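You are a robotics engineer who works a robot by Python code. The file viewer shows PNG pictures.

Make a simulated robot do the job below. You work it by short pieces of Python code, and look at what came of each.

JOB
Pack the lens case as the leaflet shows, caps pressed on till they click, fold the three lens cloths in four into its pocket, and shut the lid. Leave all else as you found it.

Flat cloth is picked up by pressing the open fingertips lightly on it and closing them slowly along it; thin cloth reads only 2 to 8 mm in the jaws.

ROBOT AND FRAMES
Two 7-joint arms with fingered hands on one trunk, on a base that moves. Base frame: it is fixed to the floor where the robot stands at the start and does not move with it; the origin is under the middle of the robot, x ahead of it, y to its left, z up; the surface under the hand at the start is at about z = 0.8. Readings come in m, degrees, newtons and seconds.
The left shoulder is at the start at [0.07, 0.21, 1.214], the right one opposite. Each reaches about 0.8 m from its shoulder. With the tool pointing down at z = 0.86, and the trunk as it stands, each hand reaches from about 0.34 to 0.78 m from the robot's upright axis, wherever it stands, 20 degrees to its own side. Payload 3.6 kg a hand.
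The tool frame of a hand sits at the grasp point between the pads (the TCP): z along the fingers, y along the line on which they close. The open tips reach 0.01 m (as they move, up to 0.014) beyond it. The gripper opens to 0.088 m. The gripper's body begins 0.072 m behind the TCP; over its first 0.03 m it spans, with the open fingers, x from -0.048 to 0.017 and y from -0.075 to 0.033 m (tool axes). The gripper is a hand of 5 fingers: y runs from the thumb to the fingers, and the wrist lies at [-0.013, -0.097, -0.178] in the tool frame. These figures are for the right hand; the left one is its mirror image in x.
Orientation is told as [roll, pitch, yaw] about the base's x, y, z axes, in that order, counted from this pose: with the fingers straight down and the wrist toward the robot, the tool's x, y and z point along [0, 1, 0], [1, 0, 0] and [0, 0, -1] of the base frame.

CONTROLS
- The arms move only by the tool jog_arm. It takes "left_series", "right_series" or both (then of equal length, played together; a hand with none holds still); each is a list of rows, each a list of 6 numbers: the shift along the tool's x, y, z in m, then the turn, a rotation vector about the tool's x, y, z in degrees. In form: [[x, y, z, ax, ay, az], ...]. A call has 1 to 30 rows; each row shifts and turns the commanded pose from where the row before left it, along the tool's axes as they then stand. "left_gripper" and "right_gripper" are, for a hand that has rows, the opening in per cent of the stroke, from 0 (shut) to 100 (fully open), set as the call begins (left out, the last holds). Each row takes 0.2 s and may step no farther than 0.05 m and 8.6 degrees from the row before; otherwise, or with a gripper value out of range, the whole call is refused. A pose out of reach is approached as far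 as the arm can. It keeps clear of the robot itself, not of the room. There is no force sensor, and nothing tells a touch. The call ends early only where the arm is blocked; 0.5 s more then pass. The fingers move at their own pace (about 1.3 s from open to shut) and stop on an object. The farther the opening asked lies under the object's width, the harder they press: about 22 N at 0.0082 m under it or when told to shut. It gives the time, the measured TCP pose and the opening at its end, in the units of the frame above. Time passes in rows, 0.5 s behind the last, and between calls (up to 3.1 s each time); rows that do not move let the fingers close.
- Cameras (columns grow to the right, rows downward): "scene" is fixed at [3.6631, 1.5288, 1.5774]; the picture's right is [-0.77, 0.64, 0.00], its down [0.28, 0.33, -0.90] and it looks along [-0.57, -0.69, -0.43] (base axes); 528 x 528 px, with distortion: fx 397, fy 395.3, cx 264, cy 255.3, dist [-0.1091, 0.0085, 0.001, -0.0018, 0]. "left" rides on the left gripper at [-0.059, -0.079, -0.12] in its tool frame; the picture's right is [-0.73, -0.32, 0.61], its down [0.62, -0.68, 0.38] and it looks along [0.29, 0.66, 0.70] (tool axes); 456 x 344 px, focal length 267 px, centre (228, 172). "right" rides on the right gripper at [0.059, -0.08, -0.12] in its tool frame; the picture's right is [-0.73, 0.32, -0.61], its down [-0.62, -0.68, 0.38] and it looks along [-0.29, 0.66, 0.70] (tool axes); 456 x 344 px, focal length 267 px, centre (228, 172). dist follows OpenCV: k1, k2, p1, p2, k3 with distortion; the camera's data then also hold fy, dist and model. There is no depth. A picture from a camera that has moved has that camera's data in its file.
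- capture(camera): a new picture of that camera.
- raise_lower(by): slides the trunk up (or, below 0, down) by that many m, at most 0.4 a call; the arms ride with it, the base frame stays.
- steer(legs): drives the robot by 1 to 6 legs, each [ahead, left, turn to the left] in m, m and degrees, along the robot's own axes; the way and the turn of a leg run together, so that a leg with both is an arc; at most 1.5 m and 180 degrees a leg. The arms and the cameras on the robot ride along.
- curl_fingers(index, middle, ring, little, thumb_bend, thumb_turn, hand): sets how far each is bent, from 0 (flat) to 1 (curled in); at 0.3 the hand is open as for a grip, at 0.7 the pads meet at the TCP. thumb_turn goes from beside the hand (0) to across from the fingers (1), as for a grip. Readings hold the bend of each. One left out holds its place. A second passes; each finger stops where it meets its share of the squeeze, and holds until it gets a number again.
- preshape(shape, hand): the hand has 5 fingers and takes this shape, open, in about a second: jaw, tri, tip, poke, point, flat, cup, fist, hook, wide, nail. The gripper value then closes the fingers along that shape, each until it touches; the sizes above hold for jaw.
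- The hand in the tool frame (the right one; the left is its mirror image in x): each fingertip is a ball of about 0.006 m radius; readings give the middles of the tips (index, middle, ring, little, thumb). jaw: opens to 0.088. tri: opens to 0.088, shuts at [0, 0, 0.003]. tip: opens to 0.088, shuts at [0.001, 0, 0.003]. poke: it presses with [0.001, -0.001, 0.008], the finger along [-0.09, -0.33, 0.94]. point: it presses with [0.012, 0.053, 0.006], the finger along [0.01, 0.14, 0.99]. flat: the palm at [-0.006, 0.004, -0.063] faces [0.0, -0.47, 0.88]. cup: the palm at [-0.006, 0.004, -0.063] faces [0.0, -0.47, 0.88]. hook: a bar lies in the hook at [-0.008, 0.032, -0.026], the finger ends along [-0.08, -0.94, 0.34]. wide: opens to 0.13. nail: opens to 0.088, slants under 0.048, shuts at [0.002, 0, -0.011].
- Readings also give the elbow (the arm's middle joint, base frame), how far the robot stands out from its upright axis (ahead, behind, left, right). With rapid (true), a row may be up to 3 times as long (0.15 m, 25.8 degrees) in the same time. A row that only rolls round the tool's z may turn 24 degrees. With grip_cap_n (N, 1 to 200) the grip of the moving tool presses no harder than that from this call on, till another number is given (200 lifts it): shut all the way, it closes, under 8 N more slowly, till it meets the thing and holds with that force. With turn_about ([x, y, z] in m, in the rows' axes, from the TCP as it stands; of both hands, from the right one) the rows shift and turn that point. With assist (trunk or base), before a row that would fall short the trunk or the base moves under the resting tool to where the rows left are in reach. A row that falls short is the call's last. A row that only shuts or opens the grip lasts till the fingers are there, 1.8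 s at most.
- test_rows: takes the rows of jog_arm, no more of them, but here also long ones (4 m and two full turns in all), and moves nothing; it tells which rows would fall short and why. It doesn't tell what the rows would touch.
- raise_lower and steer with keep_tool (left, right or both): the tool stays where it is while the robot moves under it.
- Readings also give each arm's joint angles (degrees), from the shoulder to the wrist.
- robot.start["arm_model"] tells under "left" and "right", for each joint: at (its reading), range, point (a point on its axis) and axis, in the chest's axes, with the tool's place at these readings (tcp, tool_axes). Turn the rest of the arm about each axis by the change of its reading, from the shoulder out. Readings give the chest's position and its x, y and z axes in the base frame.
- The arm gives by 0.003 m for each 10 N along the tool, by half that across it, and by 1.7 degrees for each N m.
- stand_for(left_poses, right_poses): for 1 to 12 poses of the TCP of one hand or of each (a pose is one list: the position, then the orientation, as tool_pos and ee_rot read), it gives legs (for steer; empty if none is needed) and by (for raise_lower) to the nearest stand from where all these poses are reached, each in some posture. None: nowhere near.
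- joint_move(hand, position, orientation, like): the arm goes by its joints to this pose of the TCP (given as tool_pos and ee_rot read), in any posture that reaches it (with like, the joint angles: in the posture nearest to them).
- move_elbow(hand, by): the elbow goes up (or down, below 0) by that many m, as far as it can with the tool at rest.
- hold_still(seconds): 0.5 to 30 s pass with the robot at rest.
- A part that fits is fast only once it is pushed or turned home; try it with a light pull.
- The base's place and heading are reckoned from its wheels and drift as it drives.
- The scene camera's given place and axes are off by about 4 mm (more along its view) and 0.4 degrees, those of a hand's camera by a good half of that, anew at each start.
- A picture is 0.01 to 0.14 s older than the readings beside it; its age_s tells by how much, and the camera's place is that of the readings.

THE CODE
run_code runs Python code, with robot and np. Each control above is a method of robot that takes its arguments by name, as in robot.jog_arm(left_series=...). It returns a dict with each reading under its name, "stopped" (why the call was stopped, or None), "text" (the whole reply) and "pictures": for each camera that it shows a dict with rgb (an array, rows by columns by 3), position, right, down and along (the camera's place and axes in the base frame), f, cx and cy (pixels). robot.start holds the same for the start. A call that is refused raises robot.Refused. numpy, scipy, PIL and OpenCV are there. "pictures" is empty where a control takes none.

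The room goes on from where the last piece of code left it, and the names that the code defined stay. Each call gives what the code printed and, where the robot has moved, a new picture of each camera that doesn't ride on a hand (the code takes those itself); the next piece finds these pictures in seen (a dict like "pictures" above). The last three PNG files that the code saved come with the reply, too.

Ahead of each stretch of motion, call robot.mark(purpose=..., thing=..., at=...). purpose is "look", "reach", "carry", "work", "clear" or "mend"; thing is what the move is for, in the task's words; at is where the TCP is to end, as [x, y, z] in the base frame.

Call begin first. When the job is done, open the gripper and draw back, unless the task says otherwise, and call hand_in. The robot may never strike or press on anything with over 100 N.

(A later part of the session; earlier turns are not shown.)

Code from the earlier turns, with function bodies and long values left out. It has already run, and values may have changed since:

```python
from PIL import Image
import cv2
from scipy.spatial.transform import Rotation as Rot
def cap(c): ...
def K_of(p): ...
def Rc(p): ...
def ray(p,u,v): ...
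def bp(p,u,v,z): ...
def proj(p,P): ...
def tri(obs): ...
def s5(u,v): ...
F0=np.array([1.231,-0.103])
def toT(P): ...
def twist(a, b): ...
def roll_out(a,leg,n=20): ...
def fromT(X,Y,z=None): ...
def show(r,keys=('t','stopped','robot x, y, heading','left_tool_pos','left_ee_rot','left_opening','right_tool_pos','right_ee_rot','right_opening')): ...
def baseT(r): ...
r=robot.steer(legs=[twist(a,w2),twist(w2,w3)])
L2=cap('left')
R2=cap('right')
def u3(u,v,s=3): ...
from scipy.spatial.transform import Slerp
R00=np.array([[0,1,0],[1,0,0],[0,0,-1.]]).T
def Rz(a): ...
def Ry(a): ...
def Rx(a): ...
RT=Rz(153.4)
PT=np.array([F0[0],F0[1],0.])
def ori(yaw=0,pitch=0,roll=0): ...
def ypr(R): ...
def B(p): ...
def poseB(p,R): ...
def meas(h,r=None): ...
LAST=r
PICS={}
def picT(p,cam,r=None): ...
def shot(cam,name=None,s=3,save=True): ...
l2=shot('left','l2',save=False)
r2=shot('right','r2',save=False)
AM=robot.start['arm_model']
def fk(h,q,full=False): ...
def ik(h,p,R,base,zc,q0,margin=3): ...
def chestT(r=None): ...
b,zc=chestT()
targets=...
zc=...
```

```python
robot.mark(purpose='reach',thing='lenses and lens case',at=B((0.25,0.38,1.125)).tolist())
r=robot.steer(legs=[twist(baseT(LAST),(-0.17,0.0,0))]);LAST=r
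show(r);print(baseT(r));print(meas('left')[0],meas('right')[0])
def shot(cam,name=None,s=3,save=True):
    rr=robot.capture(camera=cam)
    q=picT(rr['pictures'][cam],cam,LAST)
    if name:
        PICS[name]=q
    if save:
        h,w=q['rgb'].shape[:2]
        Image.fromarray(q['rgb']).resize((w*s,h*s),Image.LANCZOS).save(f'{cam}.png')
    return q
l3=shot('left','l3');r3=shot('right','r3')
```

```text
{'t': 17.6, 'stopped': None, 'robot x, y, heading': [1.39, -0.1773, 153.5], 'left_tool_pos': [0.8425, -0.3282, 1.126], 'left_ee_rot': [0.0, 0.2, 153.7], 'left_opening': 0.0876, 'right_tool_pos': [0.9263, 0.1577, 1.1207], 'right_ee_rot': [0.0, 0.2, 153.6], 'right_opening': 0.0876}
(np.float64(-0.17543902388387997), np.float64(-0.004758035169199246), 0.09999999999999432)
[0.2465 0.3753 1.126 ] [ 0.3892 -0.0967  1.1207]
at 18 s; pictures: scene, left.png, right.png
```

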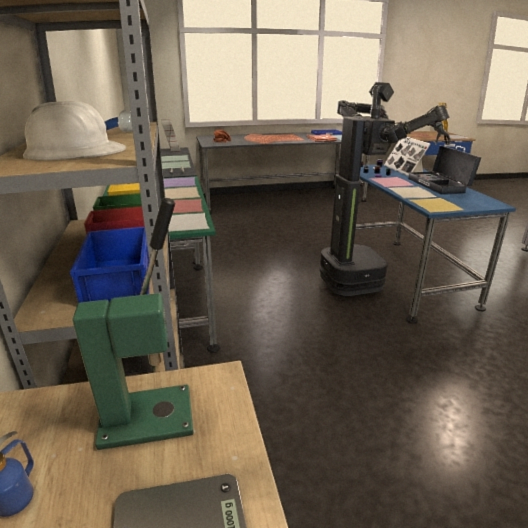

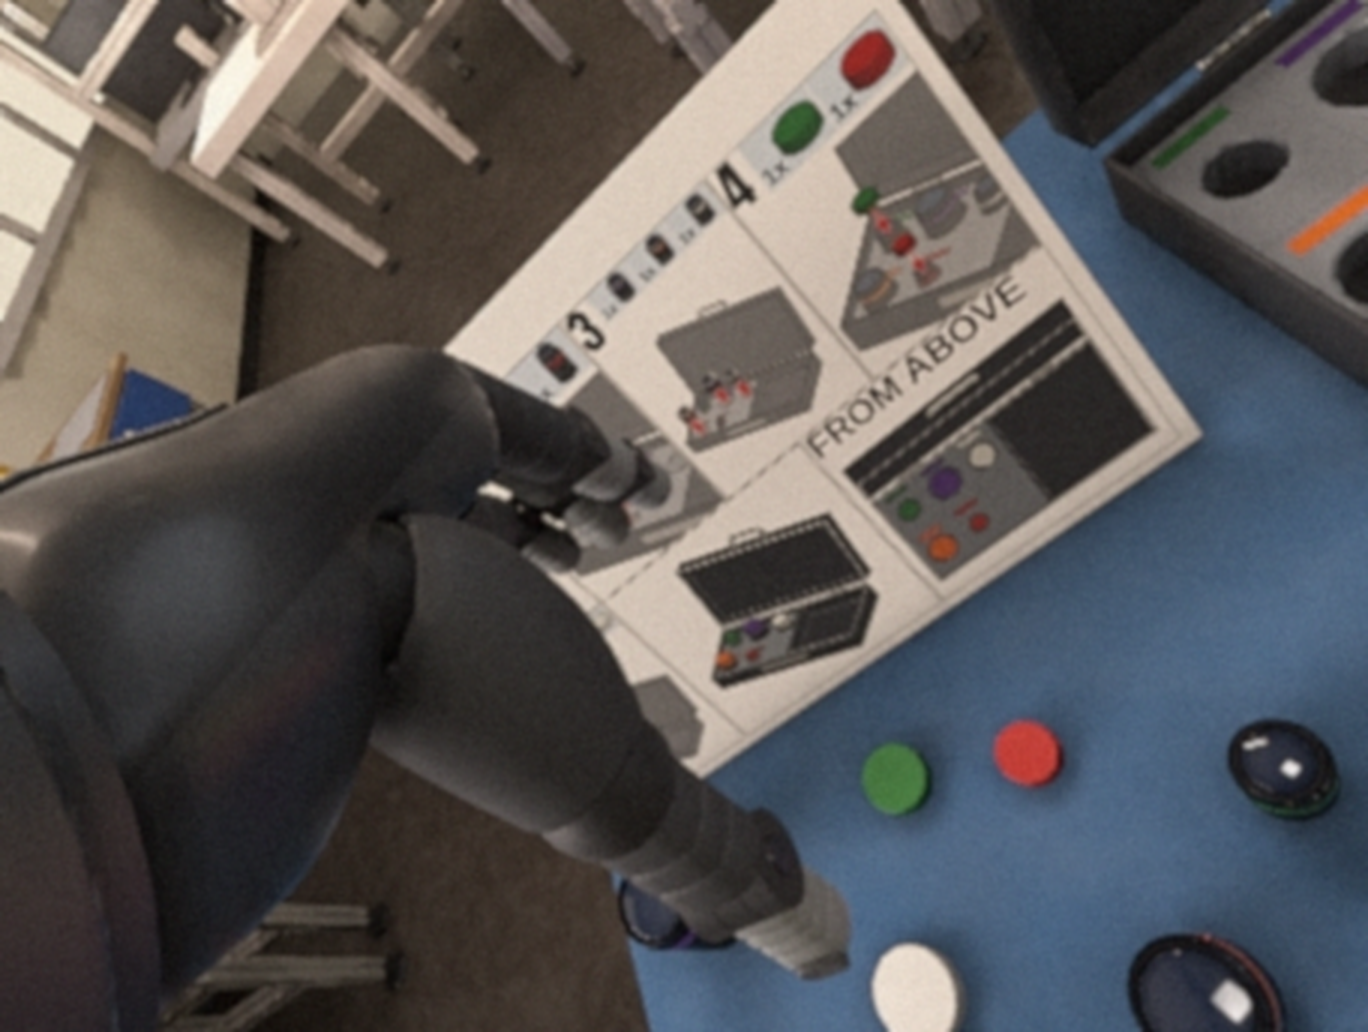

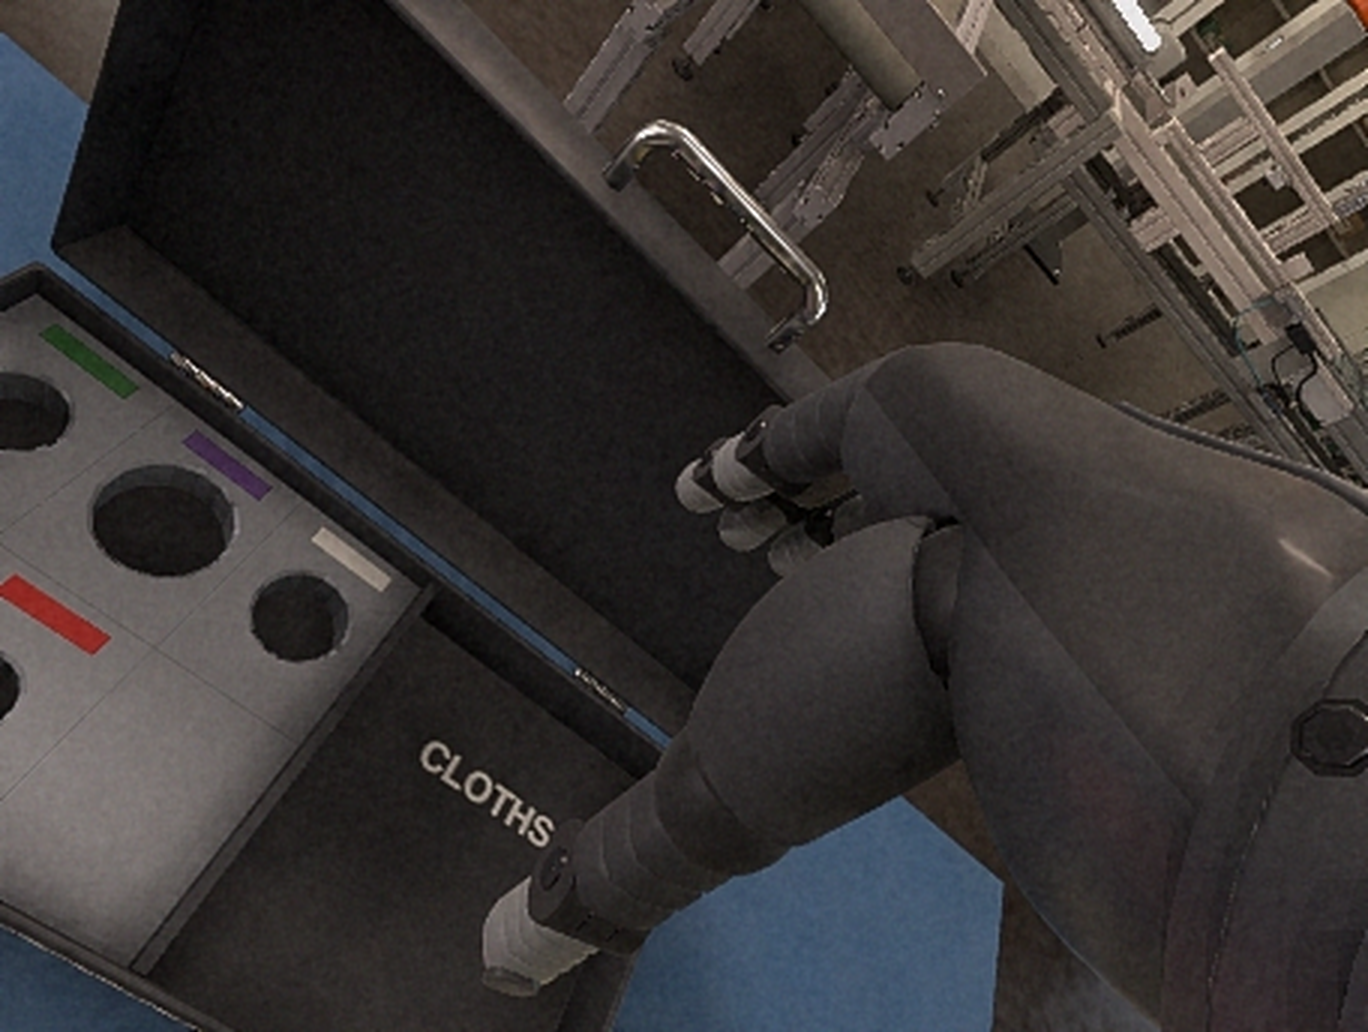

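```python
CMD={h:meas(h) for h in('left','right')}
def sync(h=None):
    for k in ([h] if h else ('left','right')): CMD[k]=meas(k)
def dense(start,wps,rad=0.04):
    P=[np.array(start[0],float)]+[np.array(w[0],float) for w in wps]
    Rs=[start[1]]+[w[1] for w in wps]
    n=len(P); sl=Slerp(np.arange(n),Rot.from_matrix(np.array(Rs)))
    pts=[];ts=[]
    L=[np.linalg.norm(P[i+1]-P[i]) for i in range(n-1)]
    def lin(t):
        i=min(int(t),n-2); return P[i]+(P[i+1]-P[i])*(t-i)
    T=np.linspace(0,n-1,200*(n-1)+1)
    X=np.array([lin(t) for t in T])
    for i in range(1,n-1):
        rr=wps[i-1][2] if len(wps[i-1])>2 else rad
        if rr<=0 or L[i-1]<1e-5 or L[i]<1e-5: continue
        a=min(0.5,rr/L[i-1]);b=min(0.5,rr/L[i])
        m=(T>=i-a)&(T<=i+b); s=np.where(T[m]<=i,0.5*(T[m]-(i-a))/a,0.5+0.5*(T[m]-i)/b)[:,None]
        X[m]=(1-s)**2*lin(i-a)+2*s*(1-s)*P[i]+s**2*lin(i+b)
    return X,sl(np.clip(T,0,n-1))
def plan(start,wps,v=0.045,w=7.5,n=None,rad=0.04,ease=True,vend=None):
    X,Rs=dense(start,wps,rad)
    d=np.linalg.norm(np.diff(X,axis=0),axis=1); a=np.degrees((Rs[:-1].inv()*Rs[1:]).magnitude())
    c=np.maximum(d/v,a/w)+1e-9
    C=np.r_[0,np.cumsum(c)]
    def prof(N):
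        k=np.ones(N)
        if ease and N>=3:
            k[0]=0.55;k[-1]=0.35
            if N>=5: k[-2]=0.75
        return k
    N=1
    while prof(N).sum()<C[-1]: N+=1
    if n: N=max(N,n)
    k=prof(N); s=np.cumsum(k)/k.sum()*C[-1]
    idx=np.interp(s,C,np.arange(len(C)))
    sl=Slerp(np.arange(len(C)),Rs)
    return [(np.array([np.interp(i,np.arange(len(C)),X[:,j]) for j in range(3)]),sl(min(i,len(C)-1)).as_matrix()) for i in idx]
def rows_of(start,poses):
    p,R=start;out=[]
    for q,S in poses:
        out.append([*map(float,R.T@(q-p)),*map(float,Rot.from_matrix(R.T@S).as_rotvec(degrees=True))]);p,R=q,S
    return out
def report(hs=('left','right')):
    print('t',LAST['t'],'stopped',LAST['stopped'])
    for h in hs:
        p,R=meas(h);print(h,p,ypr(R).round(1),'err',((p-CMD[h][0])*1000).round(1),np.degrees(Rot.from_matrix(R@CMD[h][1].T).as_rotvec()).round(2),'open',LAST[h+'_opening'],'q',LAST[h+'_joint angles'])
def run(left=None,right=None,lg=None,rg=None,quiet=False,**kw):
    global LAST
    ps={'left':left,'right':right};N=max(len(x) for x in ps.values() if x)
    for h in ps:
        if ps[h]: ps[h]=list(ps[h])+[ps[h][-1]]*(N-len(ps[h]))
    for i0 in range(0,N,30):
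        args=dict(kw)
        for h,g in(('left',lg),('right',rg)):
            if ps[h]:
                args[h+'_series']=rows_of(CMD[h],ps[h][i0:i0+30])
                if g is not None: args[h+'_gripper']=float(g)
        LAST=robot.jog_arm(**args)
        for h in ps:
            if ps[h]: CMD[h]=ps[h][i0:i0+30][-1]
        if LAST['stopped']: print('STOPPED',LAST['text'][:900]);break
    if not quiet: report([h for h in ps if ps[h]])
    return LAST
def go(left=None,right=None,lg=None,rg=None,v=0.045,w=7.5,rad=0.04,test=False,**kw):
    W={'left':left,'right':right}
    n=max(len(plan(CMD[h],W[h],v,w,rad=rad)) for h in W if W[h])
    ps={h:(plan(CMD[h],W[h],v,w,n=n,rad=rad) if W[h] else None) for h in W}
    if test:
        rr=robot.test_rows(**{h+'_series':rows_of(CMD[h],ps[h][:30]) for h in ps if ps[h]});print(n,rr['text'][:700]);return
    return run(ps['left'],ps['right'],lg,rg,**kw)
def mark(purpose,thing,p): robot.mark(purpose=purpose,thing=thing,at=[round(float(x),4) for x in B(p)])
def pct(w): return float(np.clip(w/0.088*100,0,100))
CAMT={}
for h,q in(('left',l3),('right',r3)):
    p,R=q['tool'];CAMT[h]=(R.T@(q['position']-p),R.T@Rc(q));print(h,CAMT[h])
def virt(h,p,R):
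    t,C=CAMT[h];M=R@C
    return dict(position=np.array(p)+R@t,right=M[:,0],down=M[:,1],along=M[:,2],f=266.9,cx=228.,cy=172.)
leaf=[(0.385,0.216,0.8),(0.385,0.61,0.8),(0.55,0.61,1.06),(0.55,0.216,1.06)]
for pose in [((0.19,0.33,1.03),ori(30,-10)),((0.2,0.36,1.04),ori(40,-15)),((0.2,0.36,1.04),ori(35,-25))]:
    print(proj(virt('left',*pose),leaf).round().tolist())
holes=[(.47,.109,.84),(.467,.037,.84),(.47,-.035,.84),(.37,.113,.84),(.37,.038,.84),(.42,.05,.9)]
for pose in [((0.36,-0.22,0.95),ori(50,0)),((0.38,-0.2,0.95),ori(45,-10)),((0.40,-0.2,0.95),ori(40,-10,10))]:
    vv=virt('right',*pose);print(vv['position'],proj(vv,holes).round().tolist())
print(l2['tool'][1].T@(l2['position']-l2['tool'][0]))
```

```text
left (array([-0.0581, -0.0794, -0.121 ]), array([[-0.7253,  0.6242,  0.2903],
       [-0.3232, -0.6812,  0.6569],
       [ 0.6078,  0.3827,  0.6958]]))
right (array([ 0.0599, -0.0797, -0.1199]), array([[-0.7266, -0.6233, -0.289 ],
       [ 0.3233, -0.6813,  0.6568],
       [-0.6063,  0.3838,  0.6965]]))
[[462.0, 131.0], [221.0, 194.0], [145.0, 55.0], [371.0, -163.0]]
[[579.0, 160.0], [261.0, 190.0], [200.0, 38.0], [523.0, -238.0]]
[[605.0, 183.0], [273.0, 227.0], [215.0, 83.0], [473.0, -141.0]]
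[ 0.2629 -0.2426  1.0699] [[190.0, 22.0], [197.0, 59.0], [208.0, 101.0], [122.0, -12.0], [128.0, 32.0], [188.0, 2.0]]
[ 0.2674 -0.2279  1.0543] [[140.0, 46.0], [152.0, 83.0], [169.0, 126.0], [62.0, 12.0], [73.0, 58.0], [138.0, 26.0]]
[ 0.2982 -0.2356  1.0627] [[118.0, 62.0], [133.0, 97.0], [156.0, 137.0], [33.0, 44.0], [47.0, 87.0], [105.0, 42.0]]
[-0.0582 -0.0794 -0.1209]
at 18 s; pictures: none, as the robot has not moved
```

```python
mark('look','leaflet and seats of the lens case',(0.20,0.35,1.03))
go(left=[((0.20,0.35,1.03),ori(30,-20))],right=[((0.40,-0.22,0.95),ori(45,-10,10))])
l4=shot('left','l4');r4=shot('right','r4')
```

```text
t 19.1 stopped None
left [0.2209 0.3655 1.0759] [ 15.4 -10.4   1.2] err [20.9 15.5 45.9] [ -2.64   9.33 -14.25] open 0.0877 q [32.7, 112.7, -37.4, 144.2, 50.1, -54.0, 77.9]
right [ 0.3946 -0.1787  1.0046] [30.9 -5.7  7.6] err [-5.4 41.3 54.6] [ -4.53   1.93 -14.42] open 0.0877 q [107.7, 52.7, -122.0, 101.7, -90.4, 27.5, -158.4]
at 19 s; pictures: scene, left.png, right.png
```

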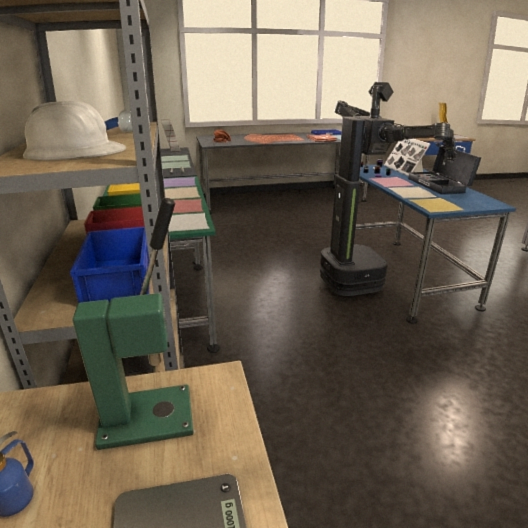

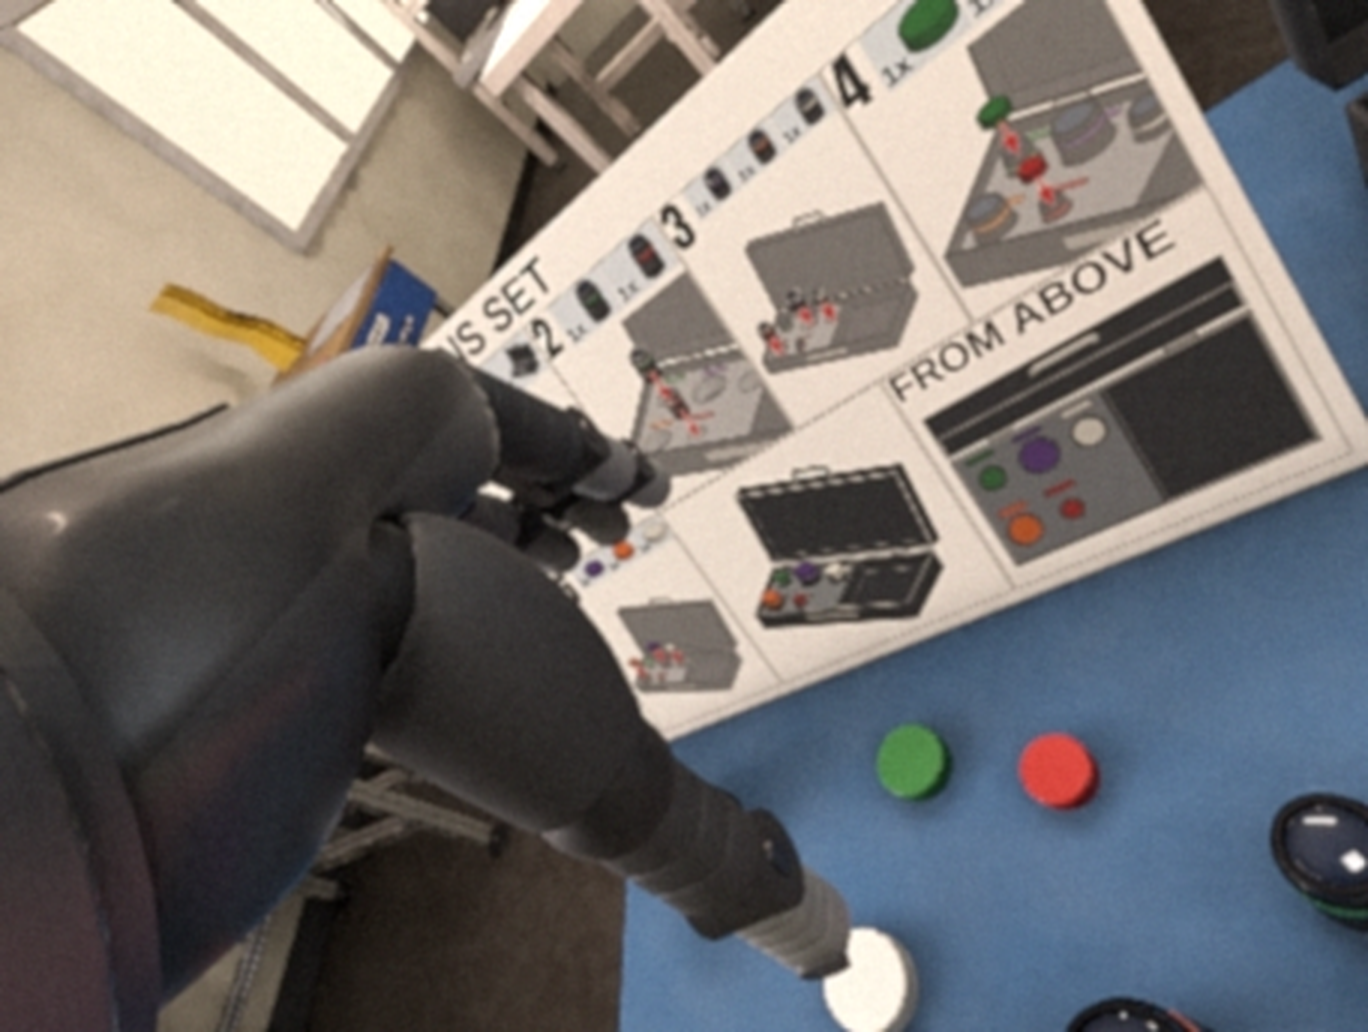

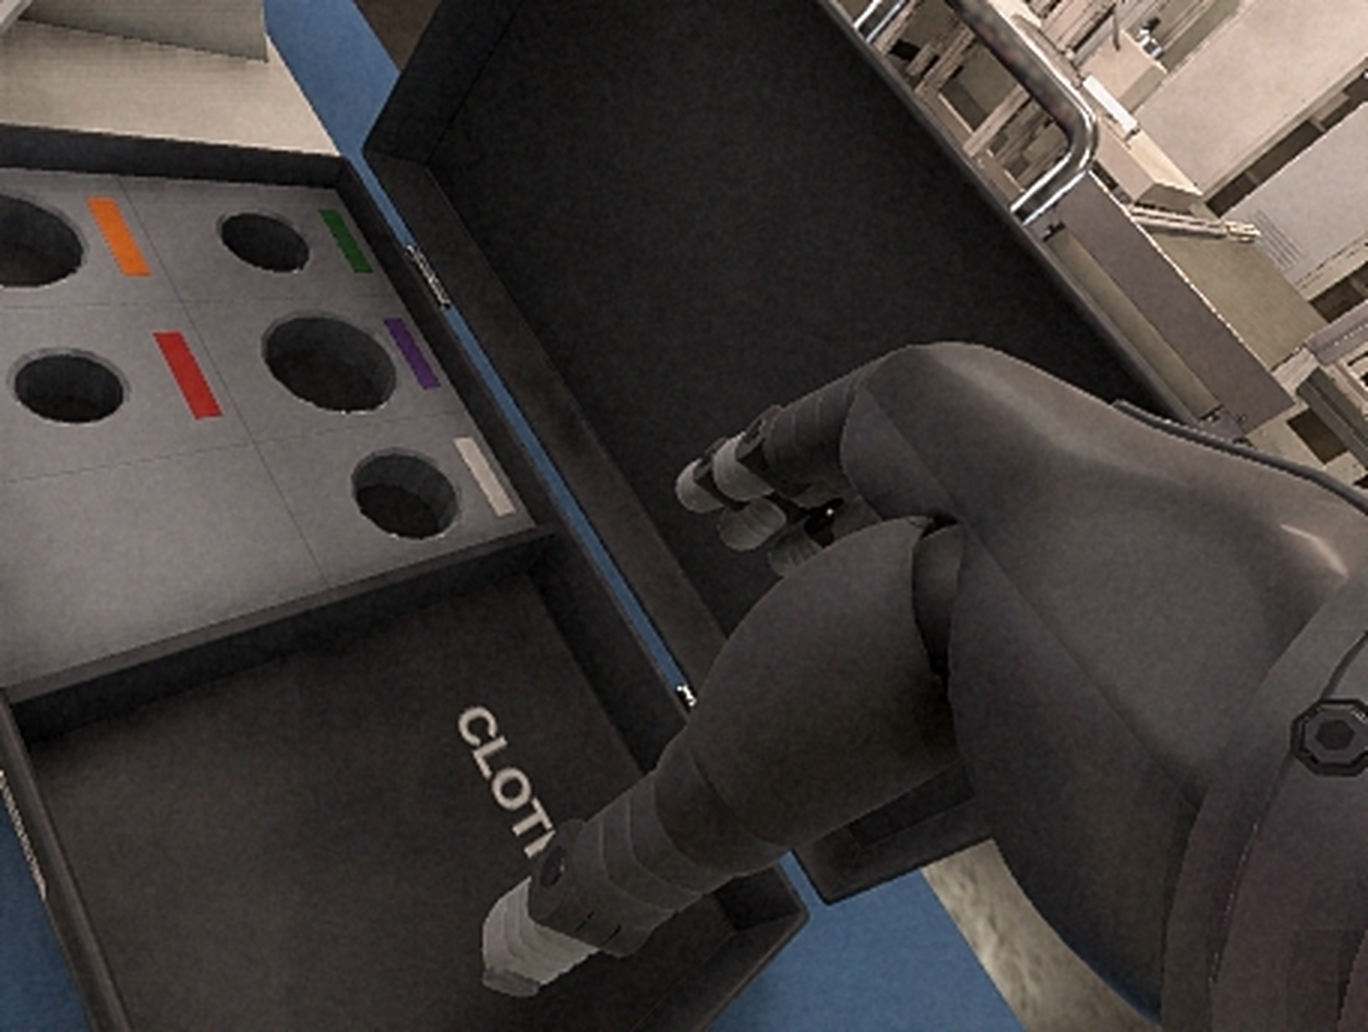

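```python
print(LAST.keys());print(LAST['text'][:600])
def rect(q,O,U,V,su,sv,res=0.0005):
    nu,nv=int(su/res),int(sv/res)
    a,b=np.meshgrid(np.arange(nu)*res,np.arange(nv)*res)
    P=np.array(O)+a[...,None]*np.array(U)+b[...,None]*np.array(V)
    uv=proj(q,P.reshape(-1,3)).reshape(nv,nu,2).astype(np.float32)
    return cv2.remap(q['rgb'],uv[...,0],uv[...,1],cv2.INTER_CUBIC)
print(tri([(l3,*u3(1203,434)),(l2,*u3(1203,434))])[0]*0, bp(l3,*u3(1203,434),0.8), bp(l3,*u3(705,777),0.8))
V=np.array([-0.165,0,-0.26]);V/=np.linalg.norm(V)
O=np.array([0.385,0.66,0.8])-V*0.33
ims=[rect(q,O,(0,-1,0),V,0.46,0.34,0.0005) for q in (l4,l2)]
Image.fromarray(np.vstack(ims)).save('leaf.png')
```

```text
dict_keys(['stopped', 'text', 't', 'left_tool_pos', 'left_ee_rot', 'left_opening', 'left_shape', 'left_bend', 'left_fingertips', 'left_joint angles', 'left_elbow', 'left hand out of reach, approached as far as the arm can', 'right_tool_pos', 'right_ee_rot', 'right_opening', 'right_shape', 'right_bend', 'right_fingertips', 'right_joint angles', 'right_elbow', "left joints allow a turn about the tool's z of", "right joints allow a turn about the tool's z of", 'trunk travel left (down, up)', 'robot x, y, heading', 'stands out', 'chest position', 'chest axes', 'pictures'])
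t: 19.1
left_tool_pos: [0.8698, -0.3309, 1.0759]
left_ee_rot: [1.2, -10.4, 168.8]
left_opening: 0.0877
left_shape: jaw
left_bend: [0.3, 0.3, 0.3, 0.3, 0.3, 0.97]
left_fingertips: [[-0.0048, 0.0489, 0.0025], [0.0098, 0.0501, 0.0025], [0.023, 0.0497, -0.0003], [0.0357, 0.0487, -0.0167], [0.0001, -0.0501, 0.0015]]
left_joint angles: [32.7, 112.7, -37.4, 144.2, 50.1, -54.0, 77.9]
left_elbow: [1.136, -0.61, 1.313]
left hand out of reach, approached as far as the arm can: row 5 (row 5: joint 4 at its end (1 is at the shoulder); short by 0.016 m and 5.0 degrees)
right_tool_pos: [0.9582, 0.2335, 1.004
[ 0. -0. -0.] [0.3875 0.2143 0.8   ] [0.3937 0.5719 0.8   ]
at 19 s; pictures: leaf.png
```

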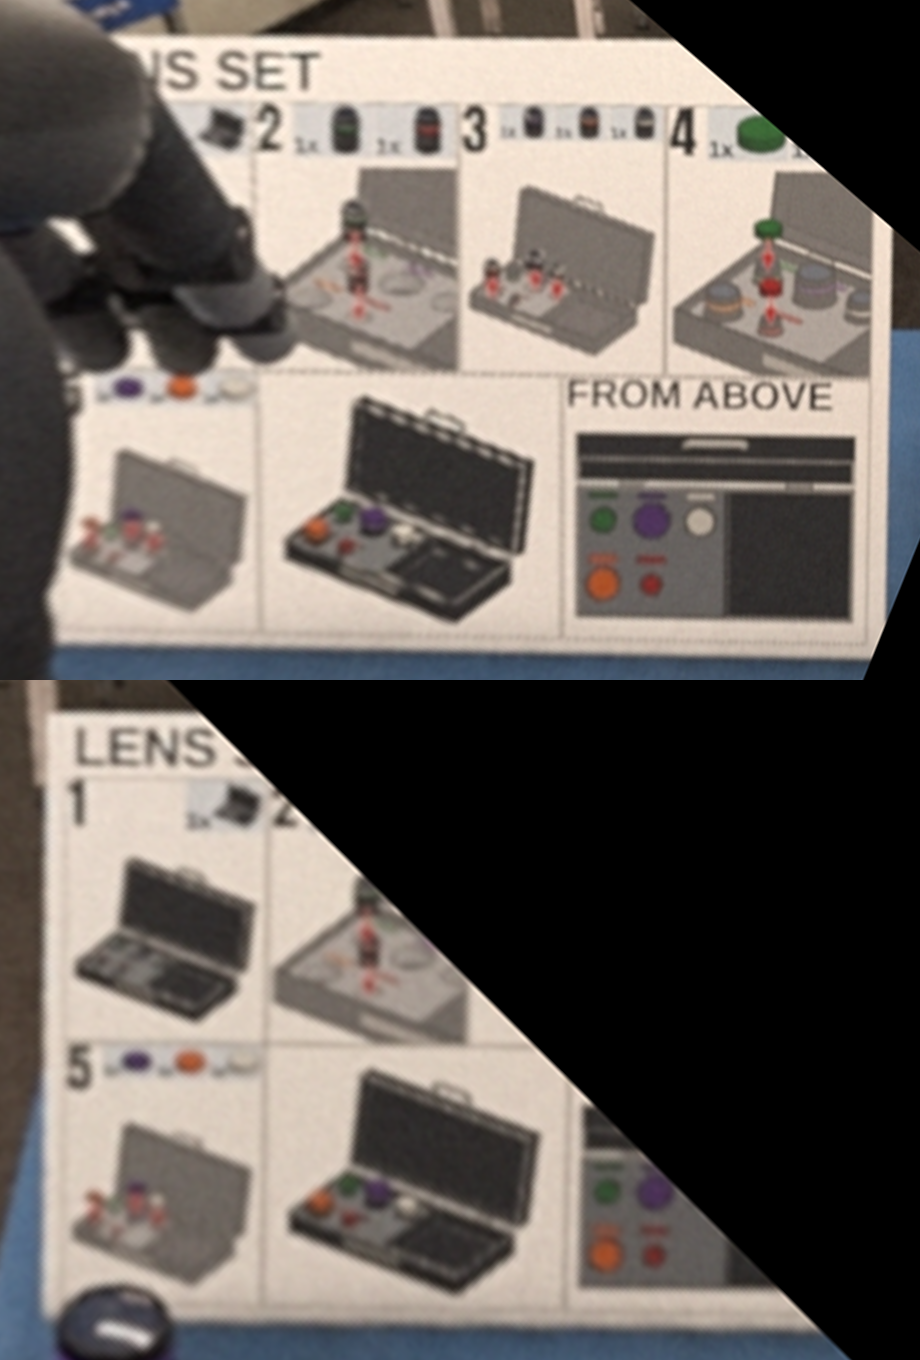

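```python
sync()
def crop(q,c,half=40,s=8,gain=1.0,gamma=1.0,over=None):
    if len(c)==3: c=proj(q,c)[0]
    u0,v0=int(round(c[0]))-half,int(round(c[1]))-half
    im=np.array(Image.fromarray(q['rgb']).crop((u0,v0,u0+2*half,v0+2*half)).resize((2*half*s,2*half*s),Image.BICUBIC)).astype(float)
    im=np.ascontiguousarray(np.clip(255*(im/255*gain)**gamma,0,255).astype(np.uint8))
    for P,col in (over or []):
        uv=proj(q,P) if np.shape(P)[1]==3 else np.array(P)
        for x in uv:
            cv2.circle(im,(int(round((x[0]-u0+0.5)*s-0.5)),int(round((x[1]-v0+0.5)*s-0.5))),1,col,-1)
    cv2.putText(im,f'{u0},{v0} x{s}',(3,12),cv2.FONT_HERSHEY_PLAIN,1,(255,255,0),1)
    return im
def grid(ims,nc,name):
    h=max(i.shape[0] for i in ims);w=max(i.shape[1] for i in ims)
    nr=(len(ims)+nc-1)//nc;G=np.zeros((nr*h,nc*w,3),np.uint8)
    for k,i in enumerate(ims): G[k//nc*h:k//nc*h+i.shape[0],k%nc*w:k%nc*w+i.shape[1]]=i
    Image.fromarray(G).save(name)
LP=dict(green=(0.235,0.3015,.825),orange=(.182,.378,.825),white=(.089,.412,.825),purple=(.323,.594,.83),red=(.1615,.6217,.82))
grid([crop(l2,p,28,8,gamma=0.6) for p in LP.values()]+[crop(r2,LP['green'],28,8,gamma=0.6),crop(r2,(0.301,0.386,0.805),28,8,gamma=0.6),crop(r4,(0.467,0.037,0.835),28,8,gamma=0.6),crop(r4,(0.37,0.038,0.835),28,8,gamma=0.6)],3,'g.png')
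```

```text
at 19 s; pictures: g.png
```

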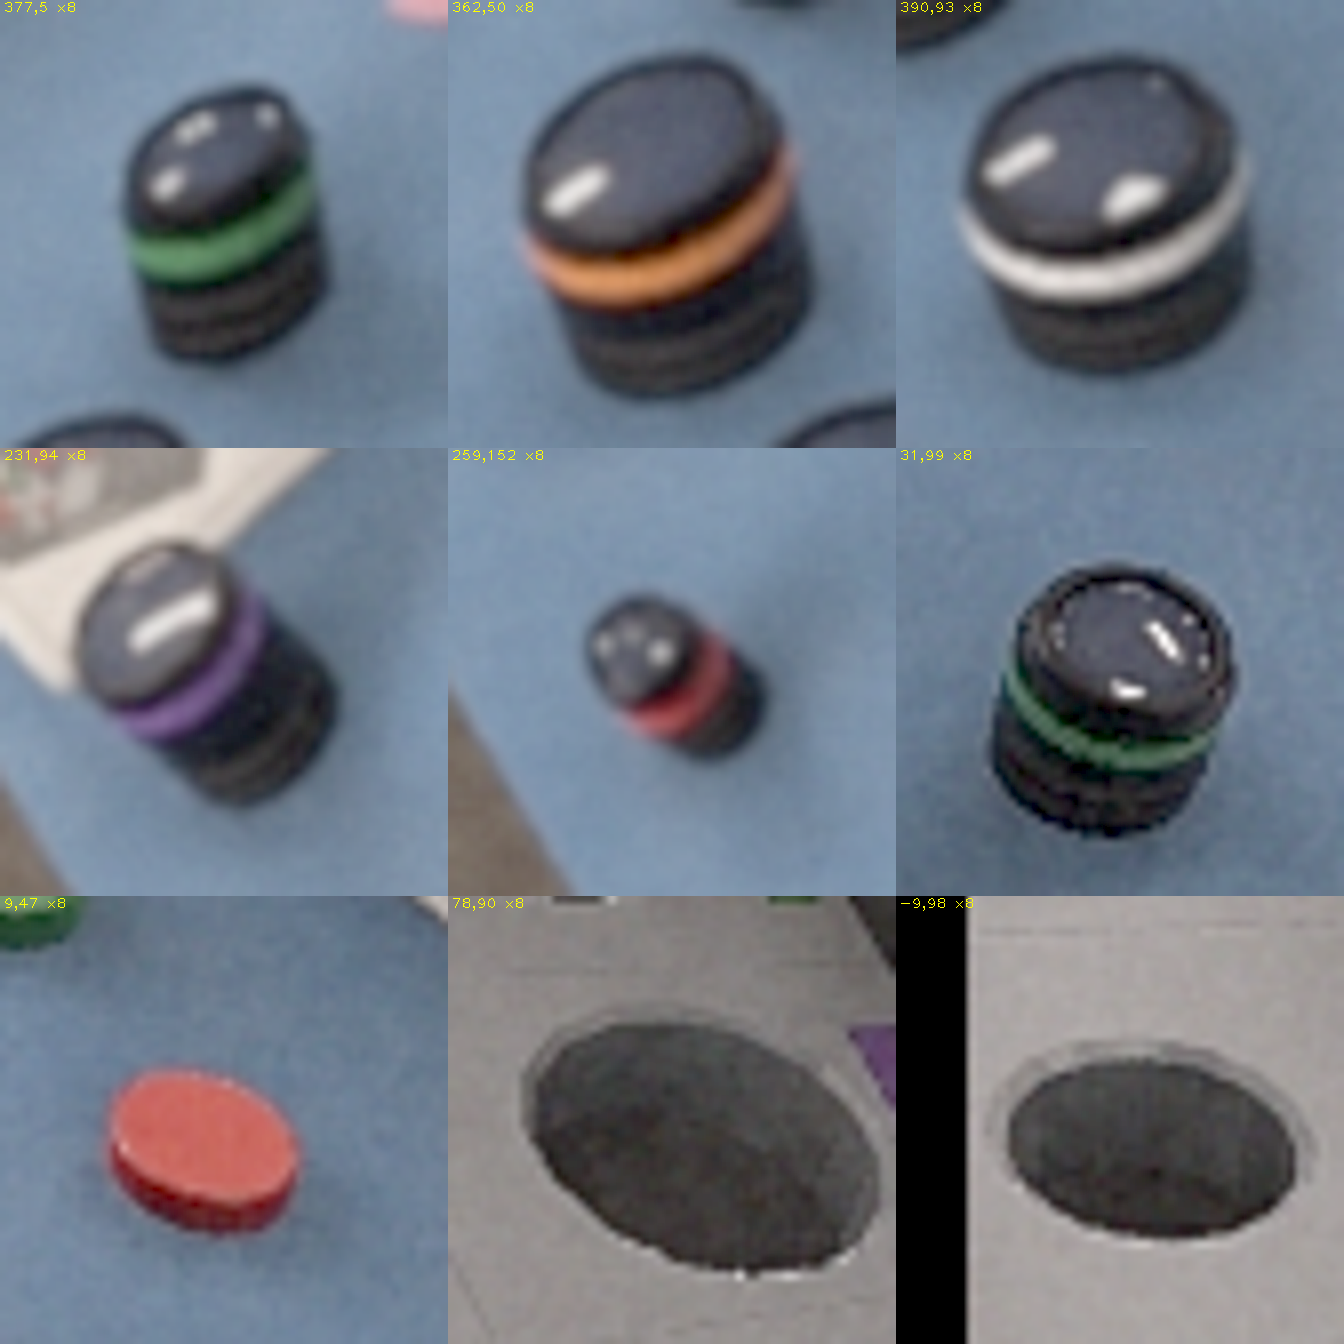

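```python
from scipy.ndimage import map_coordinates, gaussian_filter1d
ANG=np.linspace(0,2*np.pi,72,endpoint=False);CS=np.c_[np.cos(ANG),np.sin(ANG),0*ANG]
def circ(x,y,z,r): return np.array([x,y,z])+r*CS
G=dict(z0=0.80,zf=0.838,ca=0.0,lw=0.04,lh=0.008,hn=0.007,dn=0.0012,ch=0.002,hc=0.009)
for n,(x,y,r_,h_) in dict(green=(0.235,0.3015,.019,.045),orange=(.182,.378,.027,.05),white=(.089,.412,.021,.045),purple=(.323,.594,.027,.06),red=(.1615,.6217,.015,.035)).items():
    G.update({f'L{n}x':x,f'L{n}y':y,f'L{n}r':r_,f'L{n}h':h_})
for n,(x,y,r_) in dict(green=(.3278,.454,.02),red=(.3009,.3861,.017),white=(.2335,.5,.022),orange=(.0778,.5334,.029),purple=(.1229,.2737,.029)).items():
    G.update({f'C{n}x':x,f'C{n}y':y,f'C{n}r':r_})
for n,(x,y,r_) in dict(green=(.47,.109,.02),purple=(.467,.037,.028),white=(.467,-.036,.021),orange=(.37,.113,.028),red=(.37,.038,.016)).items():
    G.update({f'H{n}x':x,f'H{n}y':y,f'H{n}r':r_})
for n,uv in dict(green=(345,241),purple=(412,353),white=(484,477),orange=(120,237),red=(188,374)).items():
    P=bp(r4,*u3(*uv),0.838);G[f'B{n}x']=P[0];G[f'B{n}y']=P[1]
for c in('left','right'):
    for i in range(6): G[f'{c}{i}']=0.
for i in range(6): G[f'b2_{i}']=0.
def shape(o,g):
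    k=o[0]
    if k=='L':
        x,y,r_,h_=g[o+'x'],g[o+'y'],g[o+'r'],g[o+'h'];z=g['z0']
        return np.vstack([circ(x,y,z,r_),circ(x,y,z+h_-g['hn'],r_),circ(x,y,z+h_,r_-g['dn'])])
    if k=='C':
        x,y,r_=g[o+'x'],g[o+'y'],g[o+'r'];return np.vstack([circ(x,y,g['z0'],r_),circ(x,y,g['z0']+g['hc'],r_)])
    if k=='H': return circ(g[o+'x'],g[o+'y'],g['zf']-g['ch'],g[o+'r'])
    if k=='B':
        a=np.array([[1,1,0],[1,-1,0],[-1,-1,0],[-1,1,0]])*[g['lh']/2,g['lw']/2,0]
        return a@Rz(np.degrees(g['ca'])).T+[g[o+'x'],g[o+'y'],g['zf']]
def campose(name,g):
    q=PICS[name];c=q['cam'];p,R=q['tool']
    t,C=CAMT[c]
    t=t+np.array([g[f'{c}{i}'] for i in range(3)]);C=Rot.from_rotvec([g[f'{c}{i}'] for i in range(3,6)]).as_matrix()@C
    pos=np.array(q['position'])+R@(t-CAMT[c][0]); M=R@C@CAMT[c][1].T@R.T@Rc(q)
    if f'v{name}_0' in g:
        d=np.array([g[f'v{name}_{i}'] for i in range(6)]);pos=pos+d[:3];M=Rot.from_rotvec(d[3:]).as_matrix()@M
    b=q.get('base')
    if b:
        d=np.array([g[f'{b}_{i}'] for i in range(6)]);Q=Rot.from_rotvec(d[3:]).as_matrix();c0=np.array([0.2,0.3,0.8])
        pos=Q@(pos-c0)+c0+d[:3];M=Q@M
    return pos,M
def pj(cp,P):
    Q=(np.atleast_2d(P)-cp[0])@cp[1];return Q[:,:2]/Q[:,2:]*266.9+[228+OFF,172+OFF]
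OFF=0.0
def cal(name,g=None):
    q=dict(PICS[name]);pos,M=campose(name,g or G);q.update(position=pos,right=M[:,0],down=M[:,1],along=M[:,2],cx=228+OFF,cy=172+OFF);return q
HM={}
poly=np.array([(0,480),(200,410),(330,345),(440,340),(580,405),(680,470),(670,510),(630,550),(590,590),(680,740),(790,815),(860,900),(855,975),(800,990),(690,935),(550,845),(380,760),(300,880),(180,1000),(165,1032),(0,1032)])/3
for c in('left','right'):
    m=np.zeros((344,456),np.uint8);pp=poly.copy()
    if c=='right': pp[:,0]=447-pp[:,0];pp[[0,-1],0]=456;pp[:,1]+=1
    cv2.fillPoly(m,[pp.round().astype(np.int32)],1);HM[c]=cv2.dilate(m,np.ones((13,13),np.uint8))
def edges(rgb,uv,srch=4,mask=None,step=1.5,minc=12,pol=0):
    hull=cv2.convexHull(uv.astype(np.float32))[:,0].astype(float);c=hull.mean(0)
    H=np.vstack([hull,hull[:1]]);d=np.diff(H,axis=0);L=np.linalg.norm(d,axis=1);S=np.r_[0,np.cumsum(L)]
    out=[];im=rgb.astype(float);t=np.arange(-srch-2,srch+2.01,0.25)
    for s in np.arange(0.3,S[-1],step):
        i=np.searchsorted(S,s)-1
        if L[i]>6 and (s-S[i]<1.5 or S[i+1]-s<1.5) and len(hull)<=6: continue
        e=H[i]+d[i]*(s-S[i])/L[i];n=np.array([d[i][1],-d[i][0]])/L[i]
        if n@(e-c)<0:n=-n
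        if not(3<e[0]<452 and 3<e[1]<340): continue
        if mask is not None and mask[int(e[1]),int(e[0])]: continue
        tg=np.array([-n[1],n[0]]);pr=0
        for o in(-0.7,0,0.7):
            xy=e+o*tg+t[:,None]*n
            pr=pr+np.array([map_coordinates(im[...,k],[xy[:,1],xy[:,0]],order=1,mode='nearest') for k in range(3)])/3
        gr=gaussian_filter1d(pr,2.4,axis=1,order=1)*4;m=np.linalg.norm(gr,axis=0)
        if pol: m=m*(np.sign(gr.sum(0))==pol)
        m2=m.copy();m2[:8]=0;m2[-8:]=0;j=int(np.argmax(m2))
        if m[j]<minc or m[j-1]>m[j] or m[j+1]>m[j]: continue
        dj=0.5*(m[j-1]-m[j+1])/(m[j-1]-2*m[j]+m[j+1]-1e-9)
        out.append([*(e+n*(t[j]+dj*0.25)),*n])
    return np.array(out).reshape(-1,4)
def eres(E,uv): return (E[:,:2]*E[:,2:]).sum(1)-(E[:,2:]@uv.T).max(1)
PICS['l2']['base']='b2';PICS['r2']['base']='b2'
VIS={'l2':['Lgreen','Lorange','Lwhite','Lpurple','Lred','Cgreen','Cred','Cwhite','Corange'],
 'r2':['Lgreen','Cred','Cgreen','Cpurple','Hgreen','Horange','Hred','Bgreen','Borange'],
 'l3':['Lgreen','Cgreen','Cred','Cwhite','Lorange','Hgreen','Bgreen','Borange','Bpurple'],
 'l4':['Lgreen','Cgreen','Cred'],
 'r3':['Hgreen','Hpurple','Hwhite','Bgreen','Bpurple','Bwhite','Bred'],
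 'r4':['Hgreen','Hpurple','Hwhite','Hred','Horange','Bgreen','Bpurple','Bwhite','Bred','Borange']}
def overlay(names,fn='o.png',s=3,objs=None):
    ims=[]
    for name in names:
        q=PICS[name];im=np.array(Image.fromarray(q['rgb']).resize((456*s,344*s),Image.BICUBIC));im=np.ascontiguousarray((255*(im/255.)**0.7).astype(np.uint8))
        cp=campose(name,G)
        for o in (objs or VIS[name]):
            uv=pj(cp,shape(o,G));hull=cv2.convexHull(((uv+0.5)*s*16-8).astype(np.int32))
            cv2.polylines(im,[hull],True,(255,255,0),1,cv2.LINE_AA,4)
        ims.append(im)
    grid(ims,2 if len(ims)>1 else 1,fn)
overlay(['l2','r2','l3','l4','r3','r4'],s=2)
```

```text
at 19 s; pictures: none, as the robot has not moved
```

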